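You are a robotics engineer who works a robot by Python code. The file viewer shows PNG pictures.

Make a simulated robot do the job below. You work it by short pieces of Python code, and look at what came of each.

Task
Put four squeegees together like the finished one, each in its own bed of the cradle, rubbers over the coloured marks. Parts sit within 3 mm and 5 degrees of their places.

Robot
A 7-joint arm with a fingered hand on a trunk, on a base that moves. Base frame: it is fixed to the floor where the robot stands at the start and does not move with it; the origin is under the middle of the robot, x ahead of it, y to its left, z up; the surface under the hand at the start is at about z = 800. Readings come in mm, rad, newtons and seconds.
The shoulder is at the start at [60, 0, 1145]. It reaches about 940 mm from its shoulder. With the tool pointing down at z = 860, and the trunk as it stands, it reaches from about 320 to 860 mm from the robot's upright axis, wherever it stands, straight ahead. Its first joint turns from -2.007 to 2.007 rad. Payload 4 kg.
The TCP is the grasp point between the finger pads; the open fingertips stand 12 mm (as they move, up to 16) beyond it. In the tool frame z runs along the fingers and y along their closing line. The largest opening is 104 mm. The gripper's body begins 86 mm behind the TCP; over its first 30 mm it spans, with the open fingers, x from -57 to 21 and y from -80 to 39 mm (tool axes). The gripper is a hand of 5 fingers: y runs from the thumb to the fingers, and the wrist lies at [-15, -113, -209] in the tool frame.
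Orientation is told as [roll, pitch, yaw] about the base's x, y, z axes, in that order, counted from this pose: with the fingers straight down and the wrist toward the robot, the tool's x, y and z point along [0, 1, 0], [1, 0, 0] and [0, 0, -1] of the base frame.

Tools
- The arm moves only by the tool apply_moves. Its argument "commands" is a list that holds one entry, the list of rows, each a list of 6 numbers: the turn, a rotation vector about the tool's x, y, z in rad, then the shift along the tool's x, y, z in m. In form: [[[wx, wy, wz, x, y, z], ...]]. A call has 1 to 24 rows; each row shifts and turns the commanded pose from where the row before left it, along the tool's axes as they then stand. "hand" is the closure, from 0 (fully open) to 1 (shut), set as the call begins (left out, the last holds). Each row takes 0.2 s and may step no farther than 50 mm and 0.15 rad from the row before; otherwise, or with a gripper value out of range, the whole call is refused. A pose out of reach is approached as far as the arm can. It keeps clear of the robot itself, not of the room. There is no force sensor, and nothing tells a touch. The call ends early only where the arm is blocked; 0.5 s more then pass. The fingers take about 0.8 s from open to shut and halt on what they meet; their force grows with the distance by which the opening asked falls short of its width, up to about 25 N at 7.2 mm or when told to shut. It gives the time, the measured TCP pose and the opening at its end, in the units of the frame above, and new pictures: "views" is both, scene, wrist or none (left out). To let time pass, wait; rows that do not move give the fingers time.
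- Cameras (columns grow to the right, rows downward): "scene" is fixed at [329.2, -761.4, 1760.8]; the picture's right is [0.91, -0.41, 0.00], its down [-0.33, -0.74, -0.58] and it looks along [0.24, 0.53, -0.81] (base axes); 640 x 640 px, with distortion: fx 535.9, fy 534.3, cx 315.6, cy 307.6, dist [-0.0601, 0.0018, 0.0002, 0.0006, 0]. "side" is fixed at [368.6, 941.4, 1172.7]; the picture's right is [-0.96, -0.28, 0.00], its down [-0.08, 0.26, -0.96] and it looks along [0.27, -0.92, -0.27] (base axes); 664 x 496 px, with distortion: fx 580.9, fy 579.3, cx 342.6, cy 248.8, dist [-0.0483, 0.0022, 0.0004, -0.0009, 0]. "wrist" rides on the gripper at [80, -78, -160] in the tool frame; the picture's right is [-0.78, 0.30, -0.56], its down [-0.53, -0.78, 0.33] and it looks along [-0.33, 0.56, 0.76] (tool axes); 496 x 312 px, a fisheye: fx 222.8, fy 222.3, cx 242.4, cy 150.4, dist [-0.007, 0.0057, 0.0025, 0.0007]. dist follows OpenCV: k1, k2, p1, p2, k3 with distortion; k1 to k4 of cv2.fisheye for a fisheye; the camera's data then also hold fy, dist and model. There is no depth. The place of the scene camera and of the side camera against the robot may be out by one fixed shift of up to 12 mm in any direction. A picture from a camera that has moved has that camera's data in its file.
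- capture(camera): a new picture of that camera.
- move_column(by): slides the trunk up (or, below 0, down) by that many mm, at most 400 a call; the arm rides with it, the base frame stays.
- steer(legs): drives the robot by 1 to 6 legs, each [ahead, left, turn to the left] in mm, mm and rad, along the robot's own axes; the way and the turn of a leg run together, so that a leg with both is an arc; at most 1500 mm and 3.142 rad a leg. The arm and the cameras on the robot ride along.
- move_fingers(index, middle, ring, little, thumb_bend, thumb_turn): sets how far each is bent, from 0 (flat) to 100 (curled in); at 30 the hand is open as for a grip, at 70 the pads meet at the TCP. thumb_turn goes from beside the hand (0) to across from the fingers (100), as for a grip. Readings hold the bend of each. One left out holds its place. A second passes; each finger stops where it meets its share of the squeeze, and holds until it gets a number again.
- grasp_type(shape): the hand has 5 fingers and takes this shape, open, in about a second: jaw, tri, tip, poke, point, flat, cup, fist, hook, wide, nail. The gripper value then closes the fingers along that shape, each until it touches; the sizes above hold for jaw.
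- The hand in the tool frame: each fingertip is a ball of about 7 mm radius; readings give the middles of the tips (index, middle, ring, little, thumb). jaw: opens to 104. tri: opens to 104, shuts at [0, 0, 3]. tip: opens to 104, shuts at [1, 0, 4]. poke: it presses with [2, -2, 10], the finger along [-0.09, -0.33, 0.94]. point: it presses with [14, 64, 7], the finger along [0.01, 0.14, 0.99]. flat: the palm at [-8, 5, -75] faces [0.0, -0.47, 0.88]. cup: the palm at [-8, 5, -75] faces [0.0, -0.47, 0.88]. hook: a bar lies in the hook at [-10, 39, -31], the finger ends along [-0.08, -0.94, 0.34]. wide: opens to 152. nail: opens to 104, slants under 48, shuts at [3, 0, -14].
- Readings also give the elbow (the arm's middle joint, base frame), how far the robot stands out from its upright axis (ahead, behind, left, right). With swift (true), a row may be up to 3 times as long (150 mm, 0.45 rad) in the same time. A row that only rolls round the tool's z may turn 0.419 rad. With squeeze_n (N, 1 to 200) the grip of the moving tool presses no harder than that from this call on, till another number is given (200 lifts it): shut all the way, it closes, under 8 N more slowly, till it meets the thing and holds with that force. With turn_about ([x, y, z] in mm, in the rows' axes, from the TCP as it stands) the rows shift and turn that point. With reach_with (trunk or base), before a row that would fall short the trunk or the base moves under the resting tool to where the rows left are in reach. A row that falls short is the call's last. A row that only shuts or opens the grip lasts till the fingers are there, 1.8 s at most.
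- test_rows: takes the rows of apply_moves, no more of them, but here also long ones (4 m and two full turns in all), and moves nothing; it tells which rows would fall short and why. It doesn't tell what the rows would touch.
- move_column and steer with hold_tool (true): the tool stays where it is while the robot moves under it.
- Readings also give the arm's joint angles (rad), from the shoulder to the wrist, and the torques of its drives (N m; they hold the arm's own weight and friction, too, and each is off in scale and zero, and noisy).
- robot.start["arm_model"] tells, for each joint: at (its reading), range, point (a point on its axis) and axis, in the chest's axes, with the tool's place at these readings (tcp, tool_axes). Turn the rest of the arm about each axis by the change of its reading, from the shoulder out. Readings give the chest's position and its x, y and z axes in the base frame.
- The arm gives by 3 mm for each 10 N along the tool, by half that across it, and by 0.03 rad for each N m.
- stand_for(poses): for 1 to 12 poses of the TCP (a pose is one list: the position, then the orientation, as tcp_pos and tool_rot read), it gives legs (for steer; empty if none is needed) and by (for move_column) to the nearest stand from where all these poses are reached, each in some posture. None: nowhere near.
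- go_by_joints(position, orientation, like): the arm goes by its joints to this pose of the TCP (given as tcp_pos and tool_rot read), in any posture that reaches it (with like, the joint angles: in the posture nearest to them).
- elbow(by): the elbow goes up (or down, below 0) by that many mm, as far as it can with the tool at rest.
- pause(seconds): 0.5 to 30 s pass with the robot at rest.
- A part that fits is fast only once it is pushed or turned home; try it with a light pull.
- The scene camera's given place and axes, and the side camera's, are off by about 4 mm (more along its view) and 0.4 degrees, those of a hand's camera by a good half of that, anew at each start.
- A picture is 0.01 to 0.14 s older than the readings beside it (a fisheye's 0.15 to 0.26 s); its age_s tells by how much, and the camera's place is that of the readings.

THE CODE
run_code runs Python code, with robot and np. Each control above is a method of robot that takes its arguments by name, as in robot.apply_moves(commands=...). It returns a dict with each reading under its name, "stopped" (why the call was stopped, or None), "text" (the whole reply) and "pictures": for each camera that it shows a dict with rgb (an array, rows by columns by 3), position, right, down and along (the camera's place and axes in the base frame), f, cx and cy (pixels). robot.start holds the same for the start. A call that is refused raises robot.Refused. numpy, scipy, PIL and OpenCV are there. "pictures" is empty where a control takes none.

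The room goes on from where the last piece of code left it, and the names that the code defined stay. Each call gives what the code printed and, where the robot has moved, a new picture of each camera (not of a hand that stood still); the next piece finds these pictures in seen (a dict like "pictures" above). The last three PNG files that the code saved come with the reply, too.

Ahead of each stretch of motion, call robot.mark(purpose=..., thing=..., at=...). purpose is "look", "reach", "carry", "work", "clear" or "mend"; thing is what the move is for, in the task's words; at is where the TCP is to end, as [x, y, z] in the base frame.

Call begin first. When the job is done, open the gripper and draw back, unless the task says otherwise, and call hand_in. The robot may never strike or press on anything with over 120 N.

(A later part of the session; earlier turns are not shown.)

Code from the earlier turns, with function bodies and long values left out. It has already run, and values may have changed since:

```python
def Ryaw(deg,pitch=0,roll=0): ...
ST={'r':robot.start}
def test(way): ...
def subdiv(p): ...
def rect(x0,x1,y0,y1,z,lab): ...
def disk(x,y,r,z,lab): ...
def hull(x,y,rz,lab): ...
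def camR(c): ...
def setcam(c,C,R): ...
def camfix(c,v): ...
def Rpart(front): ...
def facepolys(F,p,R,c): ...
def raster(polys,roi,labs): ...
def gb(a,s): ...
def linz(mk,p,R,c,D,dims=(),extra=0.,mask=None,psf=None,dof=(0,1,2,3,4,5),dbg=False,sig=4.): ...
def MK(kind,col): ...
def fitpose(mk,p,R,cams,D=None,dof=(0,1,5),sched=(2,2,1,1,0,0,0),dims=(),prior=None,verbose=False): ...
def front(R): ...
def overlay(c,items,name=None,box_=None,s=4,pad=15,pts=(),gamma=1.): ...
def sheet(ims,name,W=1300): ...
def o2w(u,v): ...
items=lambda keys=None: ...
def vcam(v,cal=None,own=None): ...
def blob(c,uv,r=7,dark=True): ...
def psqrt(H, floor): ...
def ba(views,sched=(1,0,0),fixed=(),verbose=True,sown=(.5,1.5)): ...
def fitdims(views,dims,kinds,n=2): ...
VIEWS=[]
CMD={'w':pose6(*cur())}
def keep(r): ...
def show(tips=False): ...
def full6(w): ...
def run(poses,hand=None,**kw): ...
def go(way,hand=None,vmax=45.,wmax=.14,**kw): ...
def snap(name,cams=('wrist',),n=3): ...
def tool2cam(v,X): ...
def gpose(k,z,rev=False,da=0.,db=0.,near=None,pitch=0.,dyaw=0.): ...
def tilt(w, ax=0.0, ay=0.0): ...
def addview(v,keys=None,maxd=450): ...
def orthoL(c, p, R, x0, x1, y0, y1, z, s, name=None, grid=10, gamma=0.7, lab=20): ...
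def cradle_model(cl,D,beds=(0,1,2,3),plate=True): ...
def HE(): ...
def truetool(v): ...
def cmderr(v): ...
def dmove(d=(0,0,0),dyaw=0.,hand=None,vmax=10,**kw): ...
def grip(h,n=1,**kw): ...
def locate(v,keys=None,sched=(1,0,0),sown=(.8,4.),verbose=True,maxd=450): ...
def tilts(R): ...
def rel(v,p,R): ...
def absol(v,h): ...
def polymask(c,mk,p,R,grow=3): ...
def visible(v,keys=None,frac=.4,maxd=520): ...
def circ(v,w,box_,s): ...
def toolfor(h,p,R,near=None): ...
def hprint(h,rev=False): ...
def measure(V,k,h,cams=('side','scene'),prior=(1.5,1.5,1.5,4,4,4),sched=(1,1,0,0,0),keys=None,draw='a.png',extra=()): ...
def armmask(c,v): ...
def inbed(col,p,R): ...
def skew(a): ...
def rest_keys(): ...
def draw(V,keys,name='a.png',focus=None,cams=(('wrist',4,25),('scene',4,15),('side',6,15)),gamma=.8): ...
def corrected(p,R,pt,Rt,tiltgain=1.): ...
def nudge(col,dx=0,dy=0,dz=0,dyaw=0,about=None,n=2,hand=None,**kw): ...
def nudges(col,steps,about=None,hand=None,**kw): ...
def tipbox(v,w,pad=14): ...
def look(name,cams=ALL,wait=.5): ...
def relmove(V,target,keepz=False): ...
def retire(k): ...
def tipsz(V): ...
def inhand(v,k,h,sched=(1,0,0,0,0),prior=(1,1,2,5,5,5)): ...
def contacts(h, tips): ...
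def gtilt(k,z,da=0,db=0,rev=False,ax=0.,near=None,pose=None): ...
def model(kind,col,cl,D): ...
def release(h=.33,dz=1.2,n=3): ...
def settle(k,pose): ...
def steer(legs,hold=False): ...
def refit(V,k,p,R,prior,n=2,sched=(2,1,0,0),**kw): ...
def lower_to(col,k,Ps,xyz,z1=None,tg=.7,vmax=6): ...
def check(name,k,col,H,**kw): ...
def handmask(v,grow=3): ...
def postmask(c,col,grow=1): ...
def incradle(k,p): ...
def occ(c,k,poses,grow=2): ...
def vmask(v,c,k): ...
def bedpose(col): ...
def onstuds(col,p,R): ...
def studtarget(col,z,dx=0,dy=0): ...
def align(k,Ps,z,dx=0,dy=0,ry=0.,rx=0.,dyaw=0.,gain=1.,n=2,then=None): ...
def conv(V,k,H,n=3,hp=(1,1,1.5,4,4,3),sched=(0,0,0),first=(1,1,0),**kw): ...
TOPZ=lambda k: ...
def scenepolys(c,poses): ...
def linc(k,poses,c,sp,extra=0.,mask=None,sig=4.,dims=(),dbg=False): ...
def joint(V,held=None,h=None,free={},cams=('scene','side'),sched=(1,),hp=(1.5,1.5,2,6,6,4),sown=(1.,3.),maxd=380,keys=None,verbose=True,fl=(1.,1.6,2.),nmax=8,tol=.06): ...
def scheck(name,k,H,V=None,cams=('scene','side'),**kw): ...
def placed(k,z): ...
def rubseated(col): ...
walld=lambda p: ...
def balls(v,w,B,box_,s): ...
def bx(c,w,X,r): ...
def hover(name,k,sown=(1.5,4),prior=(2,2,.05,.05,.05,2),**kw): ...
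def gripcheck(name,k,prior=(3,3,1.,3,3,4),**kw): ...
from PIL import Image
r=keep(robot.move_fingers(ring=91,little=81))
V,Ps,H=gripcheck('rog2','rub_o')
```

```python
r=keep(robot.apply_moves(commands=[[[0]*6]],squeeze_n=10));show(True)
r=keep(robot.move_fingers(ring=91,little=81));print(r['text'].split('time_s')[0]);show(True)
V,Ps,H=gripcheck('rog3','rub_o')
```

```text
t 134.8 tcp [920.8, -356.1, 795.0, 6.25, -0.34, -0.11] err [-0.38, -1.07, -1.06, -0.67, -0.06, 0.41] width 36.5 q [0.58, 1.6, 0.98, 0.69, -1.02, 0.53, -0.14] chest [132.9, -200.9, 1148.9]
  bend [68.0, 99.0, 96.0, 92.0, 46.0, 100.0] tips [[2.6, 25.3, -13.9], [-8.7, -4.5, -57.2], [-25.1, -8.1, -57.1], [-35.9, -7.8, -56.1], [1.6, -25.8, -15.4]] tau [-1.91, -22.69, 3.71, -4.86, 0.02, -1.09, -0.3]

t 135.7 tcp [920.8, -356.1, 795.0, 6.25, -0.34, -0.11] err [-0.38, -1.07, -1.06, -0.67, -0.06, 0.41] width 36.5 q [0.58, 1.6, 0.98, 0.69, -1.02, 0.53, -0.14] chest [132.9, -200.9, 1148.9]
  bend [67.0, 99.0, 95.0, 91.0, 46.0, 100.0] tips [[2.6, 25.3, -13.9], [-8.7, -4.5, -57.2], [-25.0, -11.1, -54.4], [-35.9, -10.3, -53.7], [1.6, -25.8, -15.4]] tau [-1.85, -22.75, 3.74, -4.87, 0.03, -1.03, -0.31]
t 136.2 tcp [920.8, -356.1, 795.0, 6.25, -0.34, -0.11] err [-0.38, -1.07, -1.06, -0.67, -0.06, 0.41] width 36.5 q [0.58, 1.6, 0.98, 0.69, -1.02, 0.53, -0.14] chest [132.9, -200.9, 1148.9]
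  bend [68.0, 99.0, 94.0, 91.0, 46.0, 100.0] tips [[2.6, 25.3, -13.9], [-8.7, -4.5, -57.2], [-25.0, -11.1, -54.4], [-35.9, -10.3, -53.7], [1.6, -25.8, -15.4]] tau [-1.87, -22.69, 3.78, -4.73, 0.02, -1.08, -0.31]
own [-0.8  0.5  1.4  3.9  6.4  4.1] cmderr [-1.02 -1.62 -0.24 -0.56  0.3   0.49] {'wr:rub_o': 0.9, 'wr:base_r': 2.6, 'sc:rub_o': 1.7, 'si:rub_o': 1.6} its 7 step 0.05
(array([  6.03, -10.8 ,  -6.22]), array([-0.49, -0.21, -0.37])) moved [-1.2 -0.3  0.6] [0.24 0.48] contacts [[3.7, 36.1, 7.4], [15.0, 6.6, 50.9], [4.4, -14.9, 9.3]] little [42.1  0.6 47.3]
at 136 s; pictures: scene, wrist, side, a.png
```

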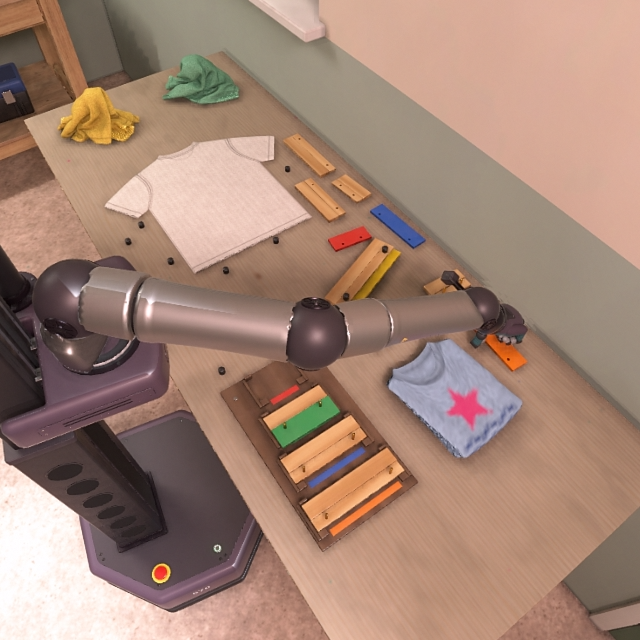

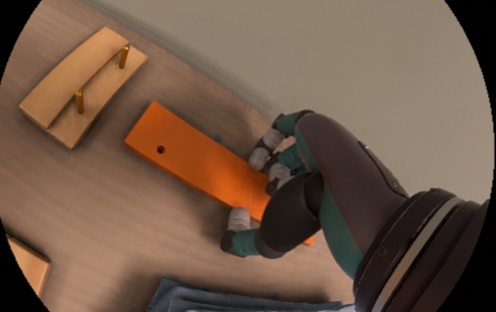

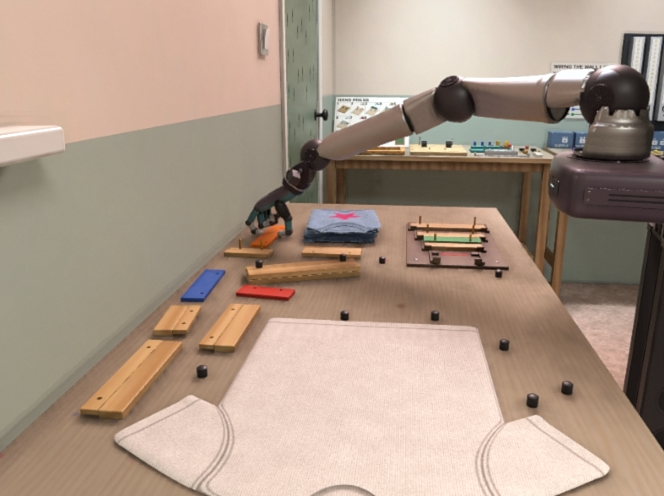

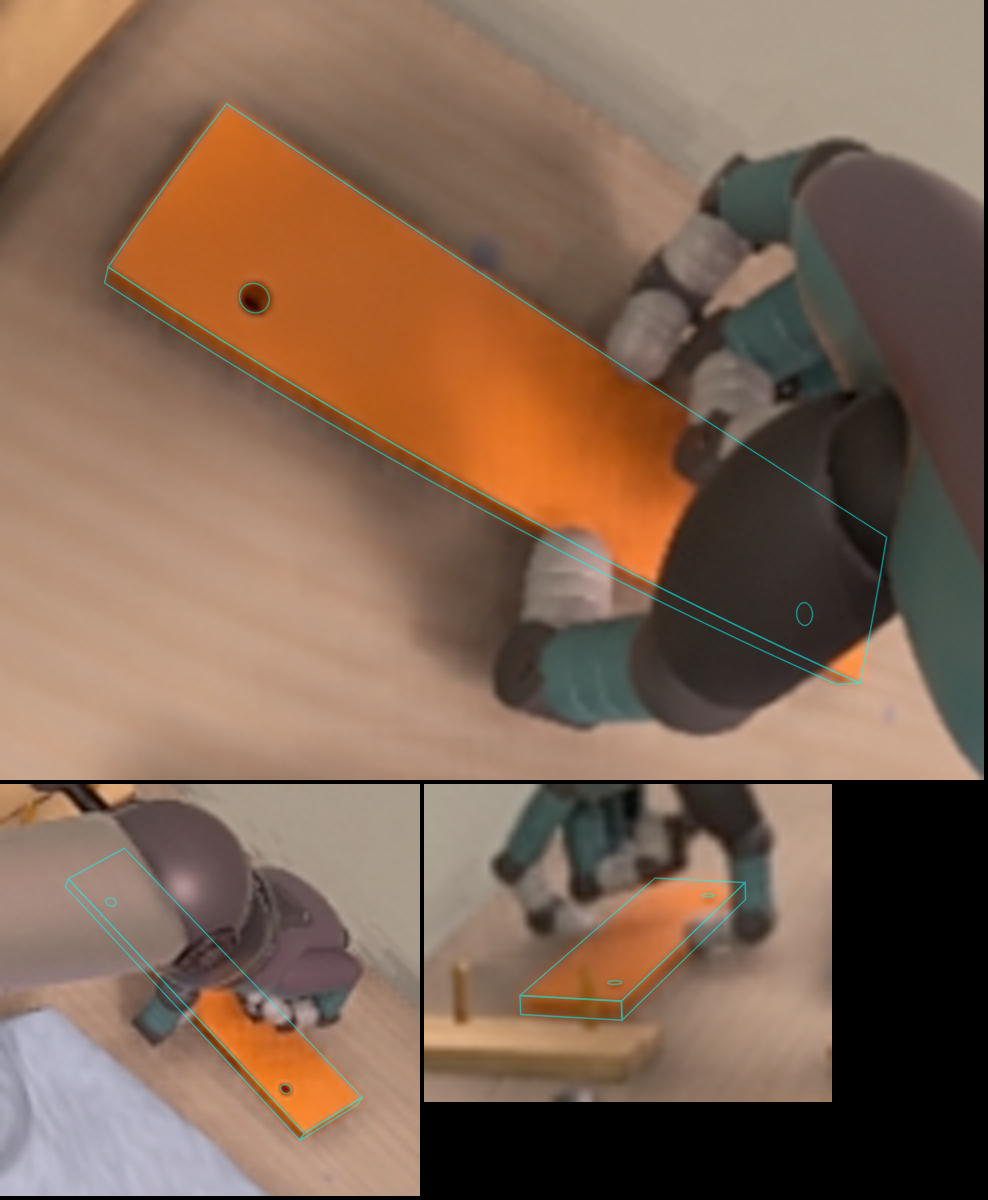

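```python
keep(robot.pause(seconds=2));show(True)
```

```text
t 138.2 tcp [920.8, -356.0, 795.0, 6.25, -0.34, -0.11] err [-0.38, -0.97, -1.06, -0.67, -0.06, 0.41] width 36.5 q [0.58, 1.6, 0.98, 0.69, -1.02, 0.53, -0.14] chest [132.9, -200.8, 1148.9]
  bend [67.0, 99.0, 94.0, 91.0, 46.0, 100.0] tips [[2.6, 25.3, -13.9], [-8.7, -4.5, -57.2], [-25.0, -11.1, -54.4], [-35.9, -10.3, -53.7], [1.6, -25.8, -15.4]] tau [-1.79, -22.8, 3.74, -4.96, 0.02, -1.04, -0.29]
at 138 s; pictures: scene, wrist, side
```

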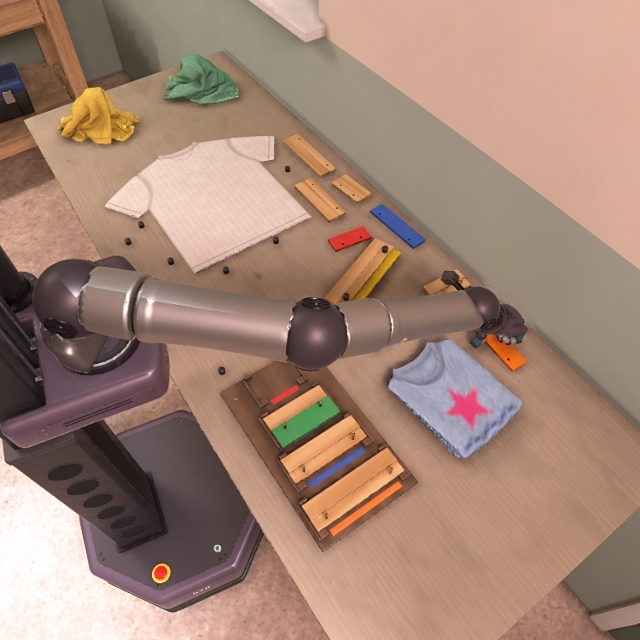

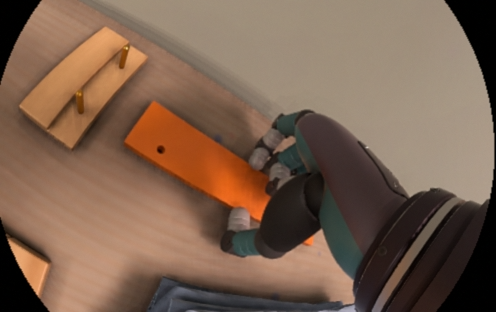

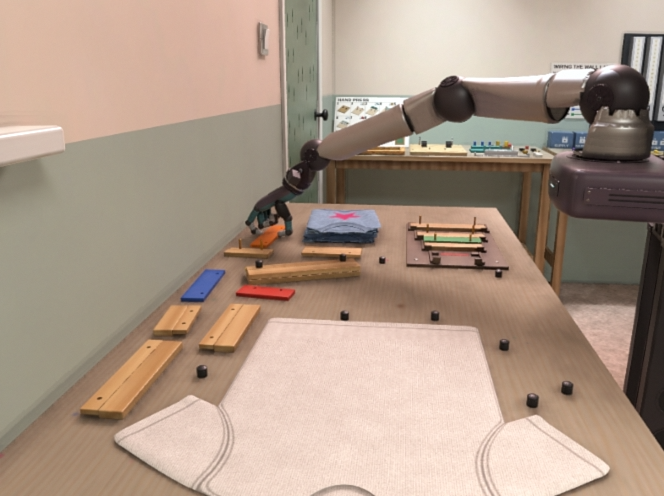

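```python
r=keep(robot.move_fingers(ring=81,little=79));print(r['text'].split('time_s')[0]);show(True)
V,Ps,H=gripcheck('rog4','rub_o')
print('ring',((V['wrist']['tips'][2]-H[0])@H[1]).round(1))
```

```text
t 139.1 tcp [920.8, -356.0, 795.0, 6.25, -0.34, -0.11] err [-0.38, -0.97, -1.06, -0.67, -0.06, 0.41] width 36.5 q [0.58, 1.6, 0.98, 0.69, -1.02, 0.53, -0.14] chest [132.9, -200.8, 1148.9]
  bend [67.0, 99.0, 91.0, 89.0, 46.0, 100.0] tips [[2.6, 25.3, -13.9], [-8.7, -4.5, -57.2], [-23.3, -9.2, -47.5], [-35.0, -9.4, -49.3], [1.6, -25.8, -15.4]] tau [-1.74, -22.72, 3.67, -4.81, -0.01, -1.04, -0.28]
t 139.6 tcp [920.8, -356.0, 795.0, 6.25, -0.34, -0.11] err [-0.38, -0.97, -1.06, -0.67, -0.06, 0.41] width 36.5 q [0.58, 1.6, 0.98, 0.69, -1.02, 0.53, -0.14] chest [132.9, -200.8, 1148.9]
  bend [67.0, 99.0, 90.0, 89.0, 46.0, 100.0] tips [[2.6, 25.3, -13.9], [-8.7, -4.5, -57.2], [-24.3, -9.8, -45.8], [-34.9, -10.1, -48.6], [1.6, -25.8, -15.4]] tau [-1.74, -22.65, 3.6, -4.88, 0.02, -1.06, -0.3]
own [-0.7  0.8  1.   4.9  6.7  4.9] cmderr [-0.88 -1.37 -0.63 -0.51  0.31  0.55] {'wr:rub_o': 0.6, 'wr:base_r': 3.1, 'sc:rub_o': 1.4, 'si:rub_o': 0.8} its 7 step 0.05
(array([  6.03, -10.68,  -6.  ]), array([-0.61, -0.18, -0.39])) moved [-1.  -0.1 -0. ] [0.16 0.58] contacts [[3.7, 36.0, 7.5], [14.9, 6.6, 51.1], [4.4, -15.0, 9.5]] little [41.1  0.7 42.5]
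ring [30.5  1.1 39.7]
at 140 s; pictures: scene, wrist, side, a.png
```

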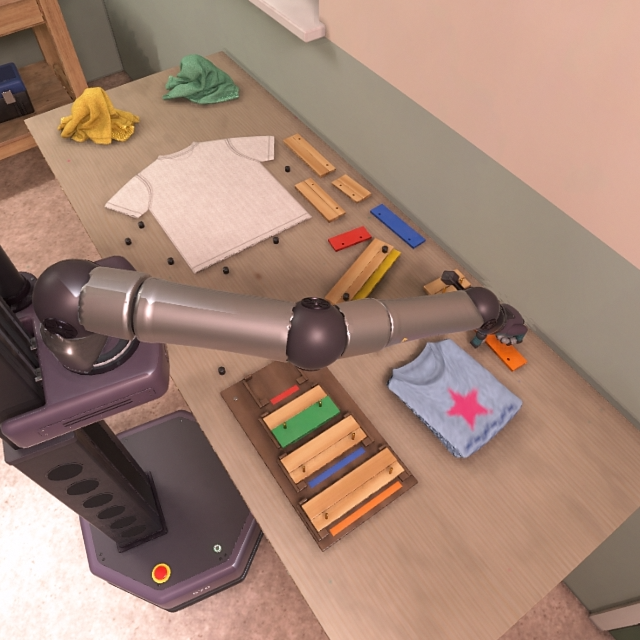

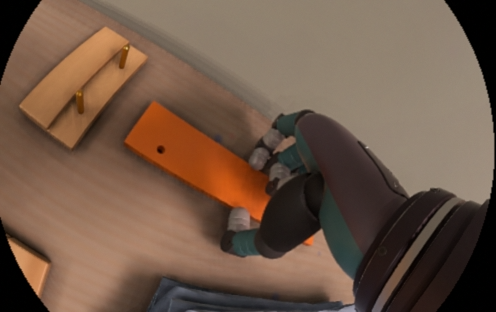

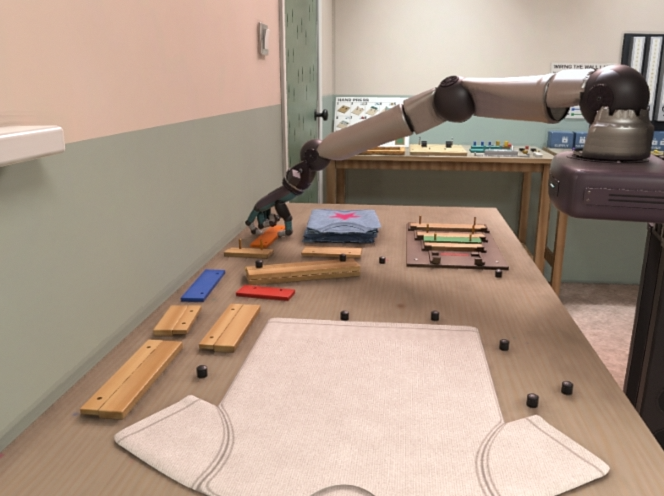

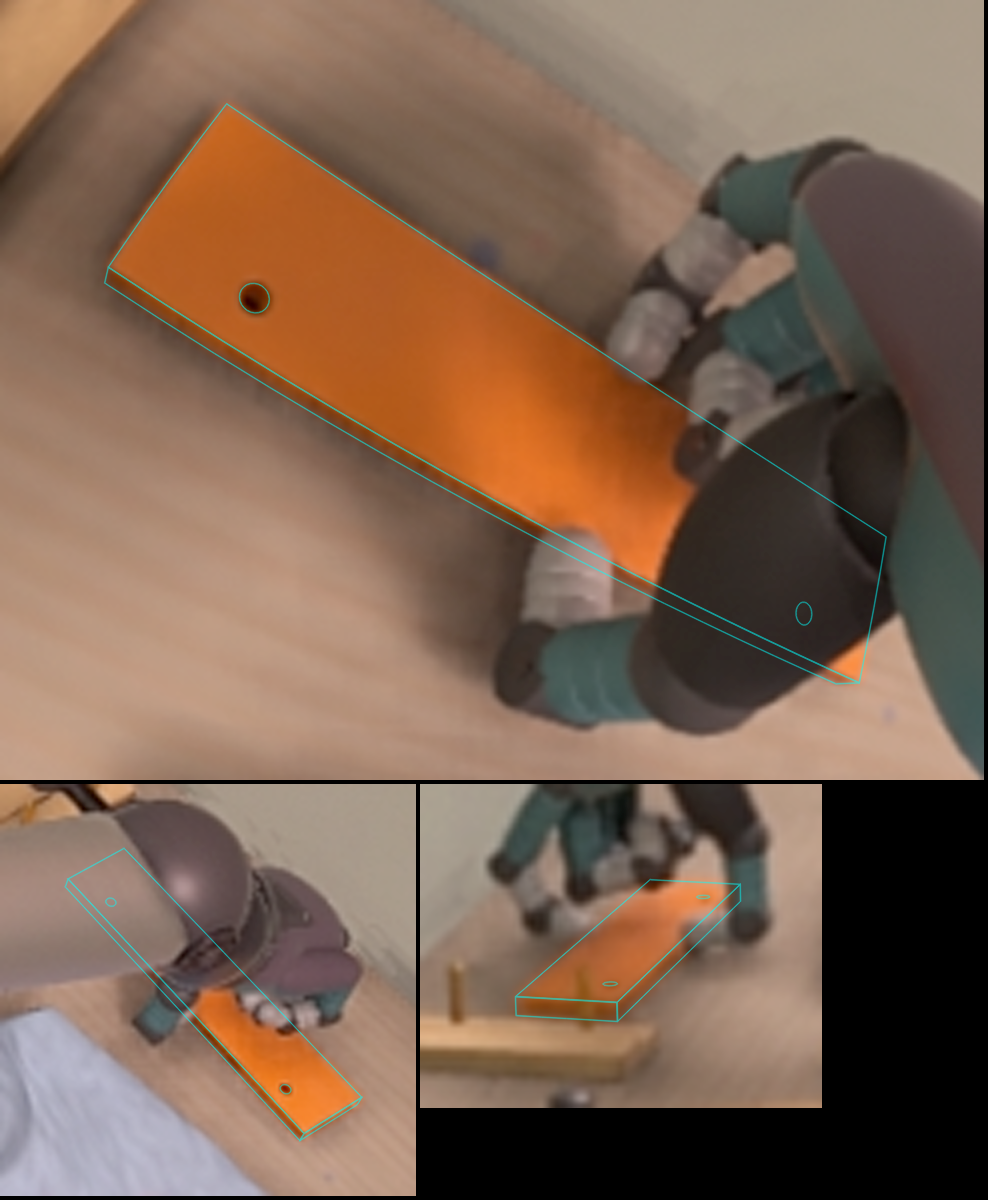

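```python
keep(robot.pause(seconds=2.5));show(True)
V,Ps,H=gripcheck('rog5','rub_o')
print('ring',((V['wrist']['tips'][2]-H[0])@H[1]).round(1))
```

```text
t 142.1 tcp [920.8, -356.0, 795.0, 6.25, -0.34, -0.11] err [-0.38, -0.97, -1.06, -0.67, -0.06, 0.41] width 36.5 q [0.58, 1.6, 0.98, 0.69, -1.02, 0.53, -0.14] chest [132.9, -200.8, 1148.9]
  bend [67.0, 99.0, 90.0, 89.0, 46.0, 100.0] tips [[2.6, 25.3, -13.9], [-8.7, -4.5, -57.2], [-24.3, -9.8, -45.8], [-34.9, -10.1, -48.6], [1.6, -25.8, -15.4]] tau [-1.63, -22.78, 3.7, -5.04, 0.02, -1.03, -0.31]
t 142.6 tcp [920.8, -356.0, 795.0, 6.25, -0.34, -0.11] err [-0.38, -0.97, -1.06, -0.67, -0.06, 0.41] width 36.5 q [0.58, 1.6, 0.98, 0.69, -1.02, 0.53, -0.14] chest [132.9, -200.8, 1148.9]
  bend [67.0, 99.0, 90.0, 89.0, 46.0, 100.0] tips [[2.6, 25.3, -13.9], [-8.7, -4.5, -57.2], [-24.3, -9.8, -45.8], [-34.9, -10.1, -48.6], [1.6, -25.8, -15.4]] tau [-1.6, -22.68, 3.6, -4.9, 0.0, -1.06, -0.29]
own [-0.7  0.8  1.1  4.3  5.9  4.3] cmderr [-0.79 -1.32 -0.58 -0.54  0.27  0.51] {'wr:rub_o': 0.9, 'wr:base_r': 2.6, 'sc:rub_o': 1.0, 'si:rub_o': 2.3} its 7 step 0.06
(array([  6.05, -10.79,  -6.19]), array([-0.48, -0.1 , -0.41])) moved [-1.   0.   0.2] [0.12 0.5 ] contacts [[3.7, 36.1, 7.4], [14.9, 6.6, 50.9], [4.4, -15.0, 9.3]] little [41.   0.8 42.3]
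ring [30.4  1.1 39.6]
at 143 s; pictures: scene, wrist, side, a.png
```

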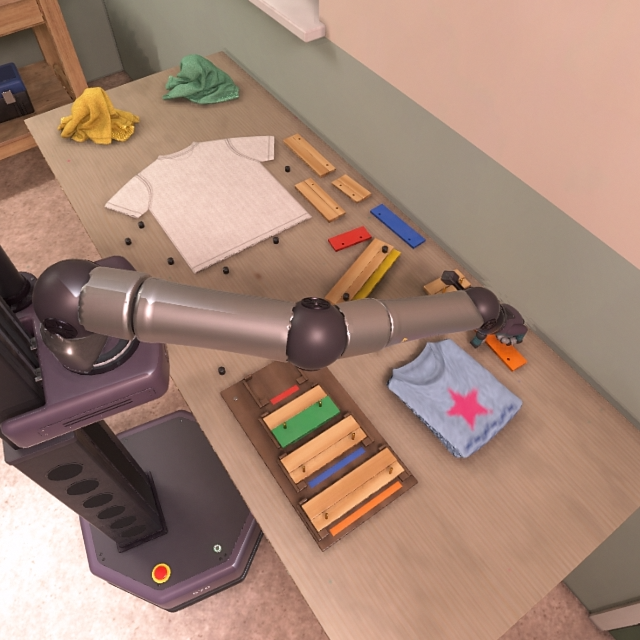

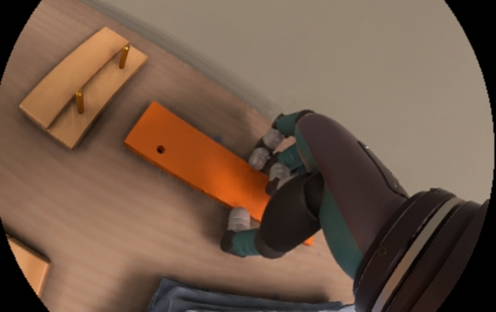

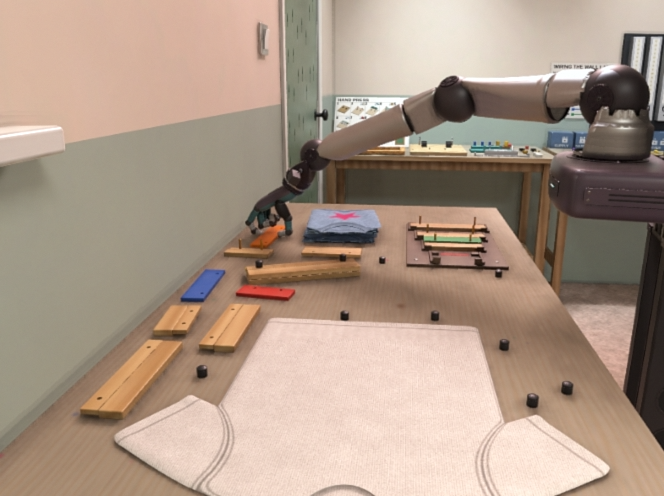

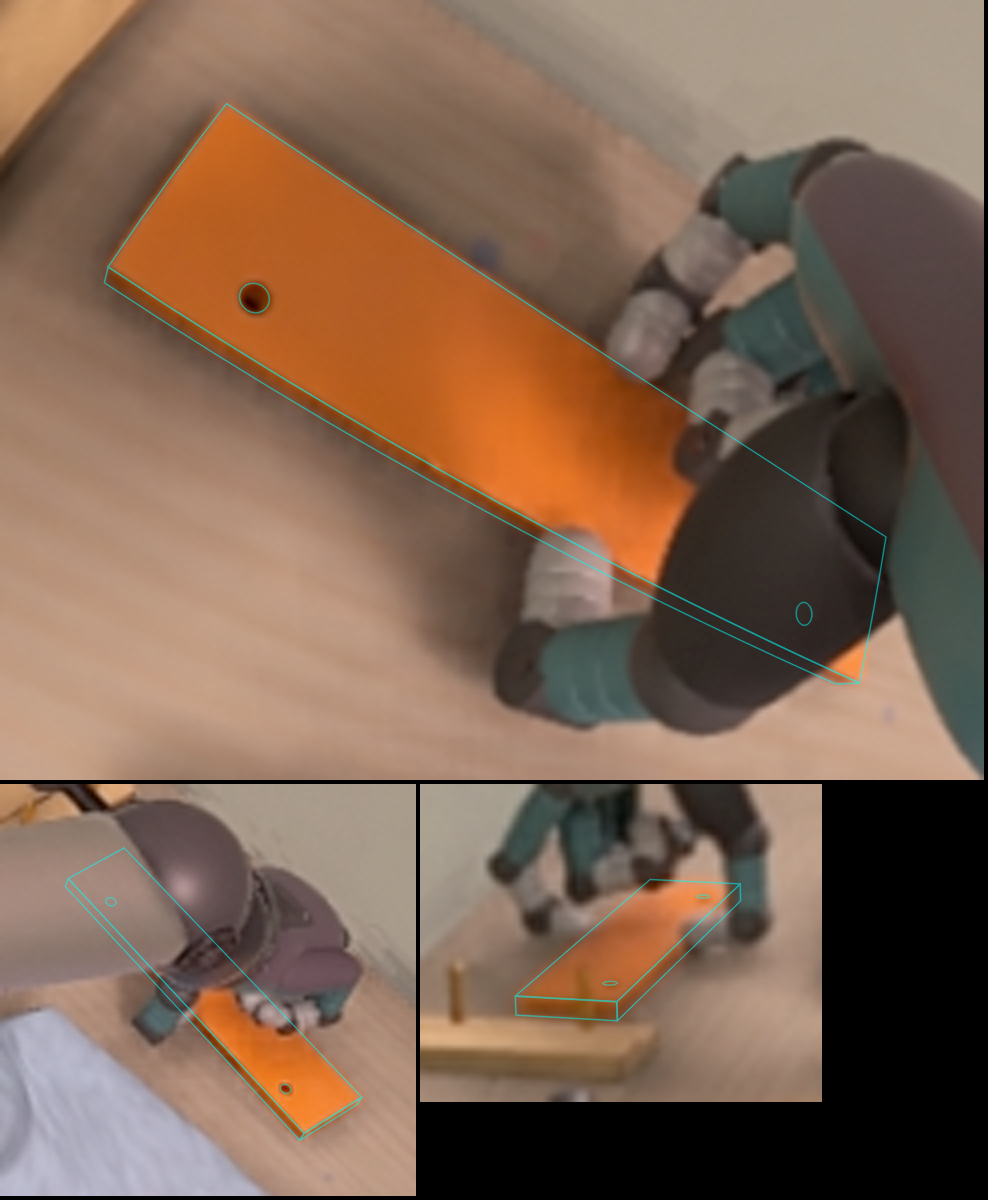

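```python
for i in range(3):
    r=keep(robot.move_fingers(ring=81,little=79));show(True)
    if r['bend'][2]<=83: break
V,Ps,H=gripcheck('rog6','rub_o')
print('ring',((V['wrist']['tips'][2]-H[0])@H[1]).round(1))
```

```text
t 143.5 tcp [920.8, -356.0, 795.0, 6.25, -0.34, -0.11] err [-0.38, -0.97, -1.06, -0.67, -0.06, 0.41] width 36.5 q [0.58, 1.6, 0.98, 0.69, -1.02, 0.53, -0.14] chest [132.9, -200.8, 1148.9]
  bend [67.0, 99.0, 88.0, 87.0, 46.0, 100.0] tips [[2.6, 25.3, -13.9], [-8.7, -4.5, -57.2], [-24.0, -12.1, -42.1], [-35.6, -9.8, -46.5], [1.6, -25.8, -15.4]] tau [-1.67, -22.61, 3.61, -4.86, -0.02, -1.04, -0.29]
t 144.4 tcp [920.8, -356.0, 795.0, 6.25, -0.34, -0.11] err [-0.38, -0.97, -1.06, -0.67, -0.06, 0.41] width 36.5 q [0.58, 1.6, 0.98, 0.69, -1.02, 0.53, -0.14] chest [132.9, -200.8, 1148.9]
  bend [67.0, 99.0, 87.0, 86.0, 46.0, 100.0] tips [[2.6, 25.3, -13.9], [-8.7, -4.5, -57.2], [-23.5, -13.5, -38.3], [-35.1, -11.2, -43.1], [1.6, -25.8, -15.4]] tau [-1.59, -22.69, 3.51, -4.92, 0.0, -1.06, -0.29]
t 145.3 tcp [920.8, -356.0, 795.0, 6.25, -0.34, -0.11] err [-0.38, -0.97, -1.06, -0.67, -0.06, 0.41] width 36.5 q [0.58, 1.6, 0.98, 0.69, -1.02, 0.53, -0.14] chest [132.9, -200.8, 1148.9]
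  bend [67.0, 99.0, 85.0, 85.0, 46.0, 100.0] tips [[2.6, 25.3, -13.9], [-8.7, -4.5, -57.2], [-23.8, -13.5, -33.7], [-34.1, -11.4, -39.6], [1.6, -25.8, -15.4]] tau [-1.65, -22.68, 3.71, -5.04, 0.01, -1.03, -0.3]
t 145.8 tcp [920.8, -356.0, 795.0, 6.25, -0.34, -0.11] err [-0.38, -0.97, -1.06, -0.67, -0.06, 0.41] width 36.5 q [0.58, 1.6, 0.98, 0.69, -1.02, 0.53, -0.14] chest [132.9, -200.8, 1148.9]
  bend [67.0, 99.0, 85.0, 85.0, 46.0, 100.0] tips [[2.6, 25.3, -13.9], [-8.7, -4.5, -57.2], [-23.8, -13.5, -33.7], [-34.1, -11.4, -39.6], [1.6, -25.8, -15.4]] tau [-1.78, -22.67, 3.57, -4.97, -0.02, -1.01, -0.29]
own [-0.4  1.1  0.5  5.9  5.4  4.3] cmderr [-0.56 -1.04 -1.14 -0.54  0.23  0.6 ] {'wr:rub_o': 0.8, 'wr:base_r': 2.3, 'sc:rub_o': 1.8, 'si:rub_o': 2.3} its 6 step 0.05
(array([  6.07, -10.75,  -6.11]), array([-0.37, -0.03, -0.42])) moved [-0.7  0.3 -0.4] [-0.03  0.43] contacts [[3.7, 36.1, 7.6], [14.8, 6.5, 51.0], [4.4, -15.0, 9.4]] little [40.2 -0.7 33.5]
ring [29.9 -2.8 27.6]
at 146 s; pictures: scene, wrist, side, a.png
```

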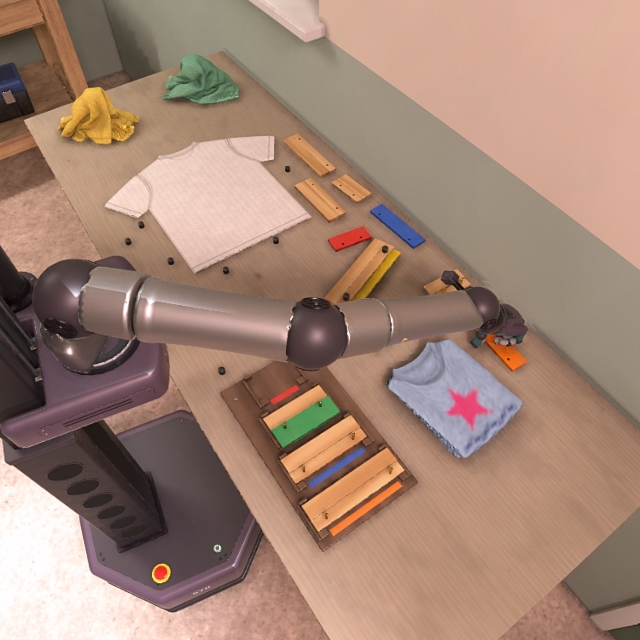

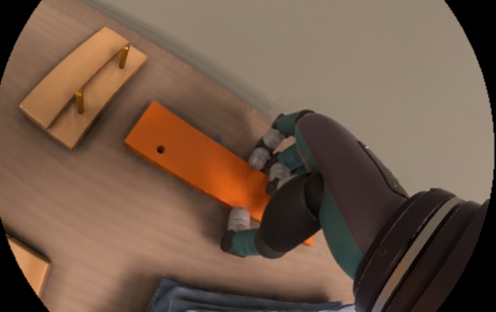

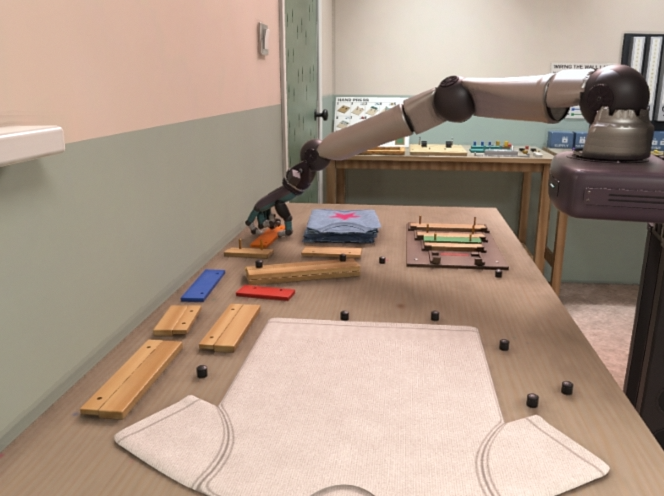

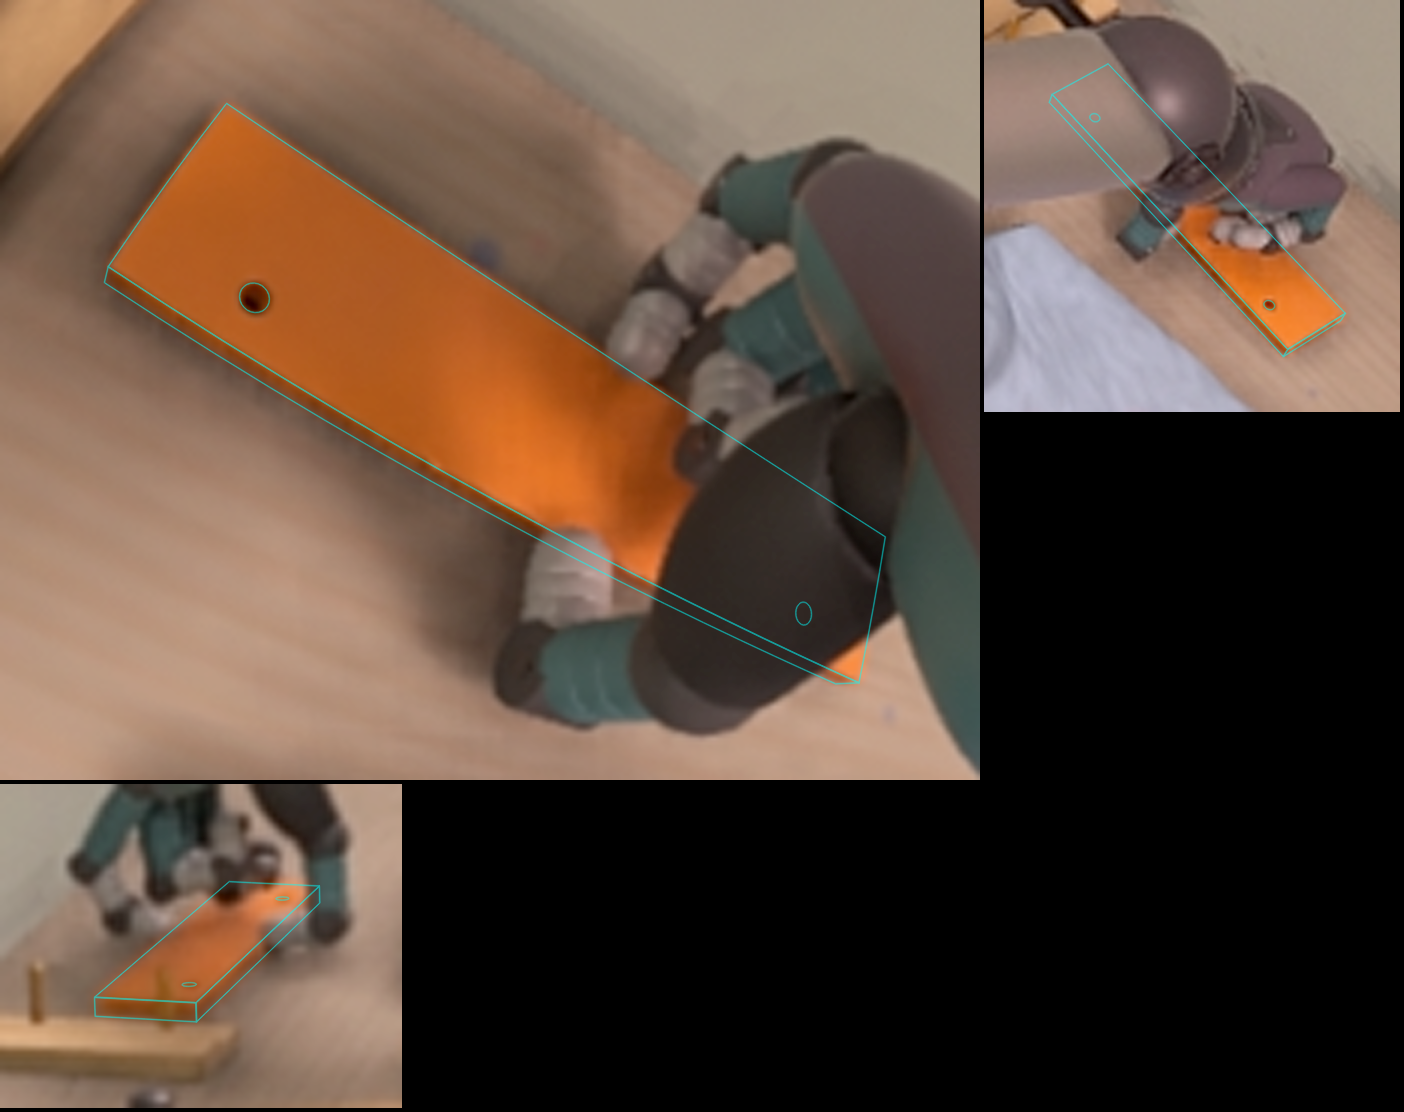

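```python
for i in range(2):
    r=keep(robot.move_fingers(ring=81,little=81));show(True)
V,Ps,H=gripcheck('rog7','rub_o')
print('ring',((V['wrist']['tips'][2]-H[0])@H[1]).round(1))
c=vcam(V['side']);t,R=truetool(V['wrist'])
B=[(V['wrist']['tips'][2],7),((-25,7,-23),7.5),((-25,7,-13.8),.5)]
Image.fromarray(balls(V['side'],V['wrist'],B,np.array([240,195,305,255]),12)).save('b.png')
```

```text
t 146.7 tcp [920.8, -356.0, 795.0, 6.25, -0.34, -0.11] err [-0.38, -0.97, -1.06, -0.67, -0.06, 0.41] width 36.5 q [0.58, 1.6, 0.98, 0.69, -1.02, 0.53, -0.14] chest [132.9, -200.8, 1148.9]
  bend [67.0, 99.0, 84.0, 84.0, 46.0, 100.0] tips [[2.6, 25.3, -13.9], [-8.7, -4.5, -57.2], [-24.4, -13.4, -28.2], [-33.0, -10.9, -37.8], [1.6, -25.8, -15.4]] tau [-1.59, -22.73, 3.59, -4.96, 0.0, -1.05, -0.3]
t 147.6 tcp [920.8, -356.0, 795.0, 6.25, -0.34, -0.11] err [-0.38, -0.97, -1.06, -0.67, -0.06, 0.41] width 36.5 q [0.58, 1.6, 0.98, 0.69, -1.02, 0.53, -0.14] chest [132.9, -200.8, 1148.9]
  bend [67.0, 99.0, 82.0, 83.0, 46.0, 100.0] tips [[2.6, 25.3, -13.9], [-8.7, -4.5, -57.2], [-23.4, -13.2, -25.5], [-34.1, -12.6, -35.0], [1.6, -25.8, -15.4]] tau [-1.77, -22.69, 3.73, -4.93, 0.0, -1.02, -0.3]
t 148.1 tcp [920.8, -356.0, 795.0, 6.25, -0.34, -0.11] err [-0.38, -0.97, -1.06, -0.67, -0.06, 0.41] width 36.5 q [0.58, 1.6, 0.98, 0.69, -1.02, 0.53, -0.14] chest [132.9, -200.8, 1148.9]
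  bend [67.0, 99.0, 82.0, 83.0, 46.0, 100.0] tips [[2.6, 25.3, -13.9], [-8.7, -4.5, -57.2], [-23.4, -13.2, -25.5], [-34.1, -12.6, -35.0], [1.6, -25.8, -15.4]] tau [-1.54, -22.79, 3.52, -4.92, 0.02, -1.04, -0.3]
own [-0.6  1.1  0.4  6.2  4.   3.8] cmderr [-0.67 -1.03 -1.27 -0.57  0.15  0.61] {'wr:rub_o': 0.5, 'wr:base_r': 3.0, 'sc:rub_o': 1.3, 'si:rub_o': 1.5} its 8 step 0.05
(array([  5.96, -11.08,  -6.71]), array([ 0.01,  0.19, -0.57])) moved [-1.2  0.2  0. ] [-0.27  0.13] contacts [[3.7, 36.3, 7.2], [14.6, 6.4, 50.5], [4.2, -14.8, 8.7]] little [40.  -1.9 28.4]
ring [29.3 -2.4 18.9]
at 148 s; pictures: scene, wrist, side, a.png, b.png
```

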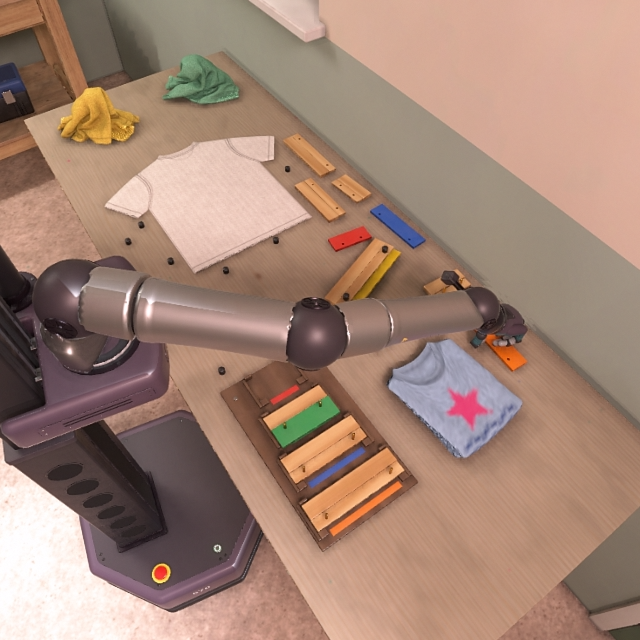

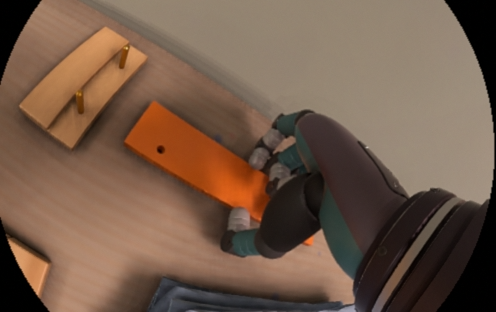

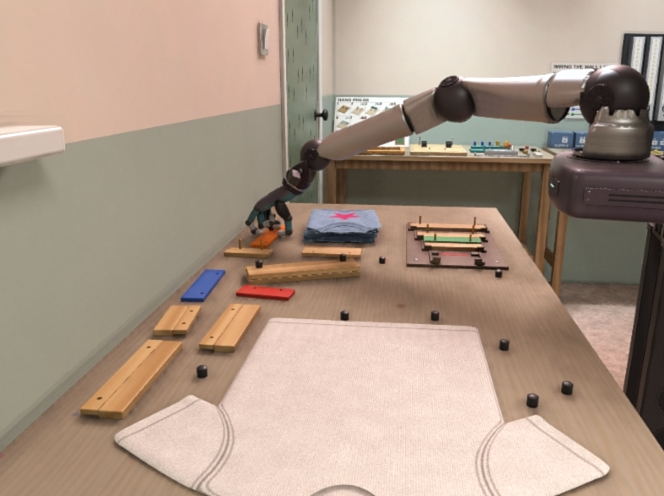

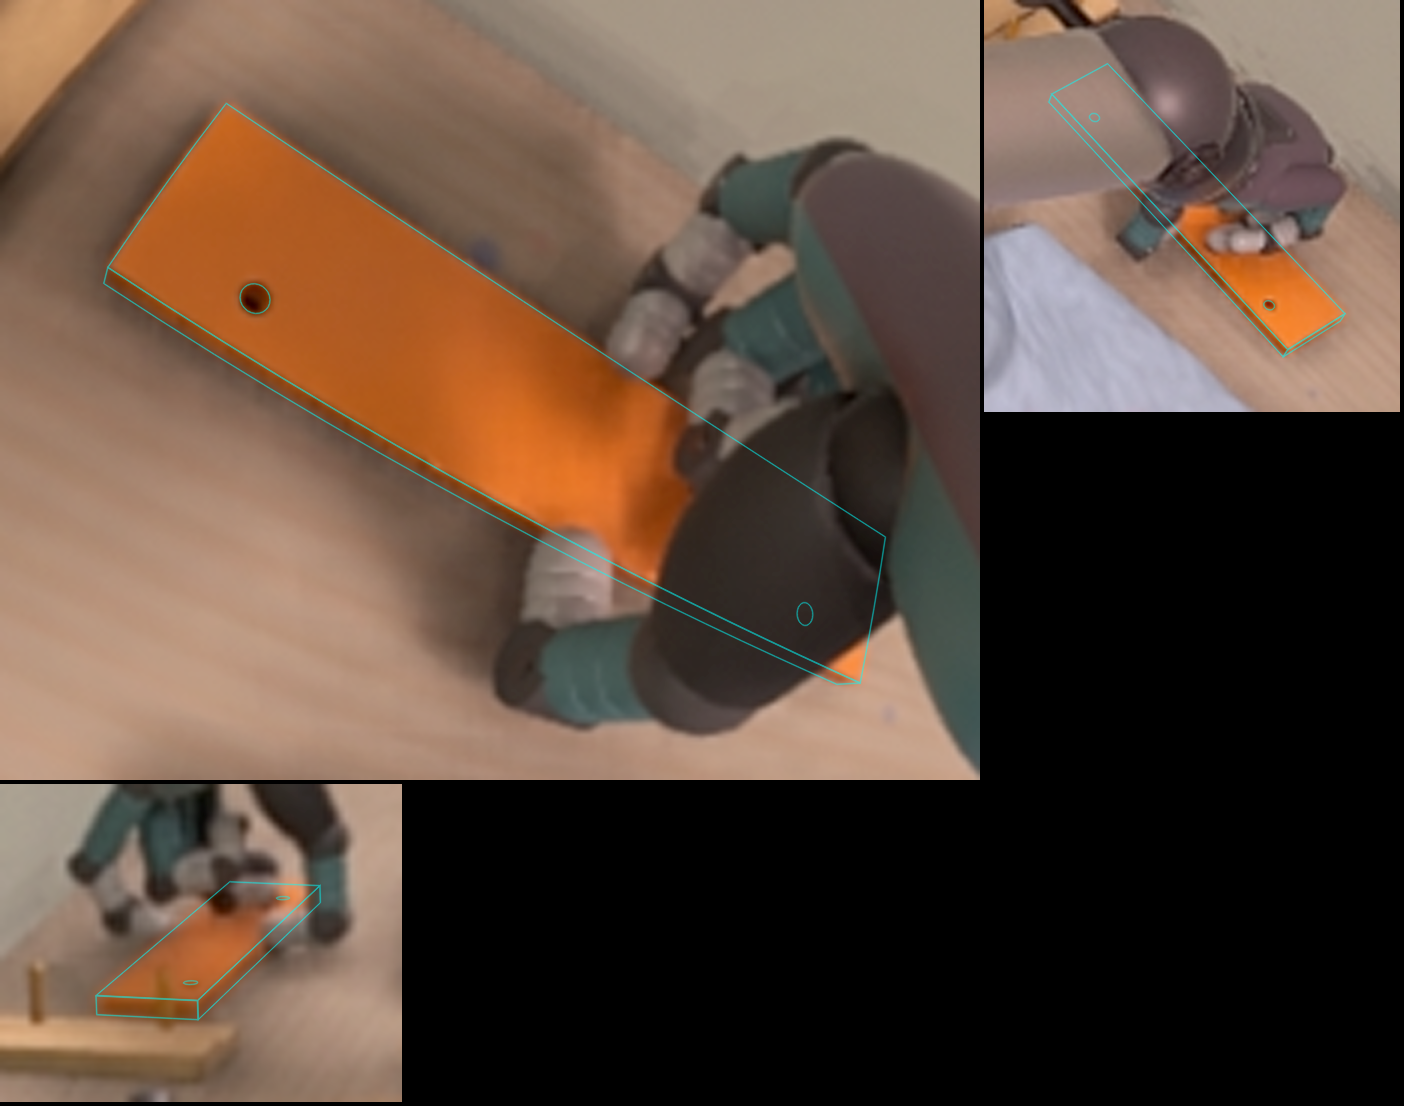

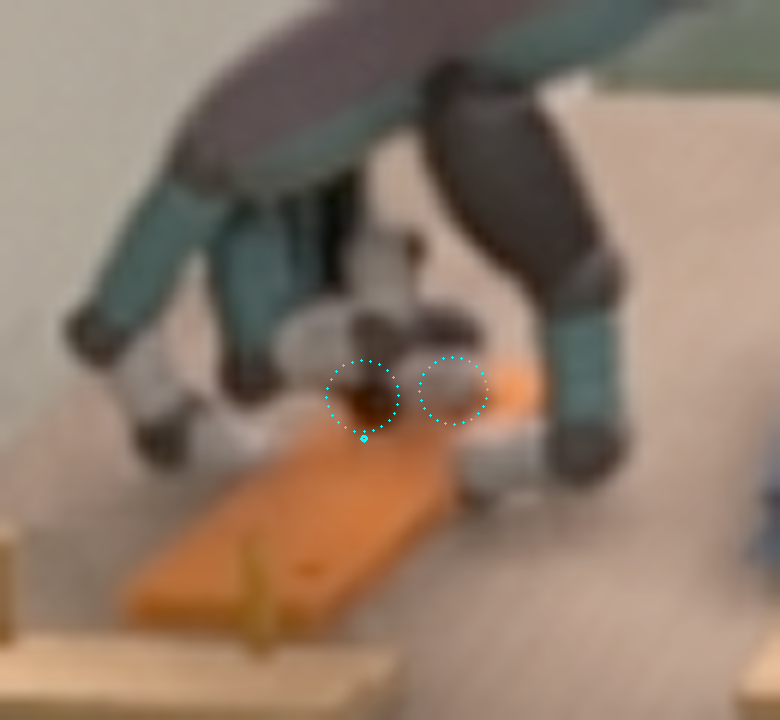

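```python
k='rub_o';retire(k)
pt,Rt=studtarget('o',40);wt=toolfor(H,pt,Rt);print(wt.round(1))
robot.mark(purpose='carry',thing='orange rubber',at=[float(x) for x in toolfor(H,*studtarget('o',8))[:3]])
w=np.array(CMD['w']);run([(w[:3]+[-dx,0,dz],Ryaw(*w[3:])) for dz,dx in ((4,0),(11,0),(19,1),(28,3),(36,5))])
V=look('rol');show(True)
Ps=joint(V,k,H,sched=(3,1,0),hp=(1.5,1.5,2,3,8,3));H=rel(V['wrist'],*Ps[k]);print(hprint(H),tilts(Ps[k][1]));draw(V,[k])
```

```text
[ 5.023e+02 -5.552e+02  8.416e+02 -8.070e+01 -0.000e+00 -2.000e-01]
t 150.2 tcp [916.3, -355.6, 830.7, 6.25, -0.34, -0.23] err [0.12, -0.57, -1.36, -0.67, -0.06, 0.3] width 36.5 q [0.61, 1.51, 0.96, 0.78, -1.01, 0.54, -0.09] chest [133.0, -200.8, 1148.9]
  bend [67.0, 99.0, 82.0, 83.0, 46.0, 100.0] tips [[2.6, 25.3, -13.9], [-8.7, -4.5, -57.2], [-23.4, -13.2, -25.5], [-34.1, -12.6, -35.0], [1.6, -25.8, -15.4]] tau [-1.1, -23.19, 4.13, -6.02, -0.09, -1.15, -0.33]
own [ 0.3 -0.4  1.5  3.2  1.6  1.7] cmderr [-1.43 -1.21 -0.35 -0.58  0.02  0.38] {'wr:base_r': 1.5, 'wr:rub_o': 0.6, 'sc:rub_o': 1.8, 'si:rub_o': 1.7} its 7 step 0.02
(array([  5.99, -10.87,  -5.84]), array([ 0.05, -2.26, -0.07])) [2.41 0.22]
at 150 s; pictures: scene, wrist, side, a.png
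```

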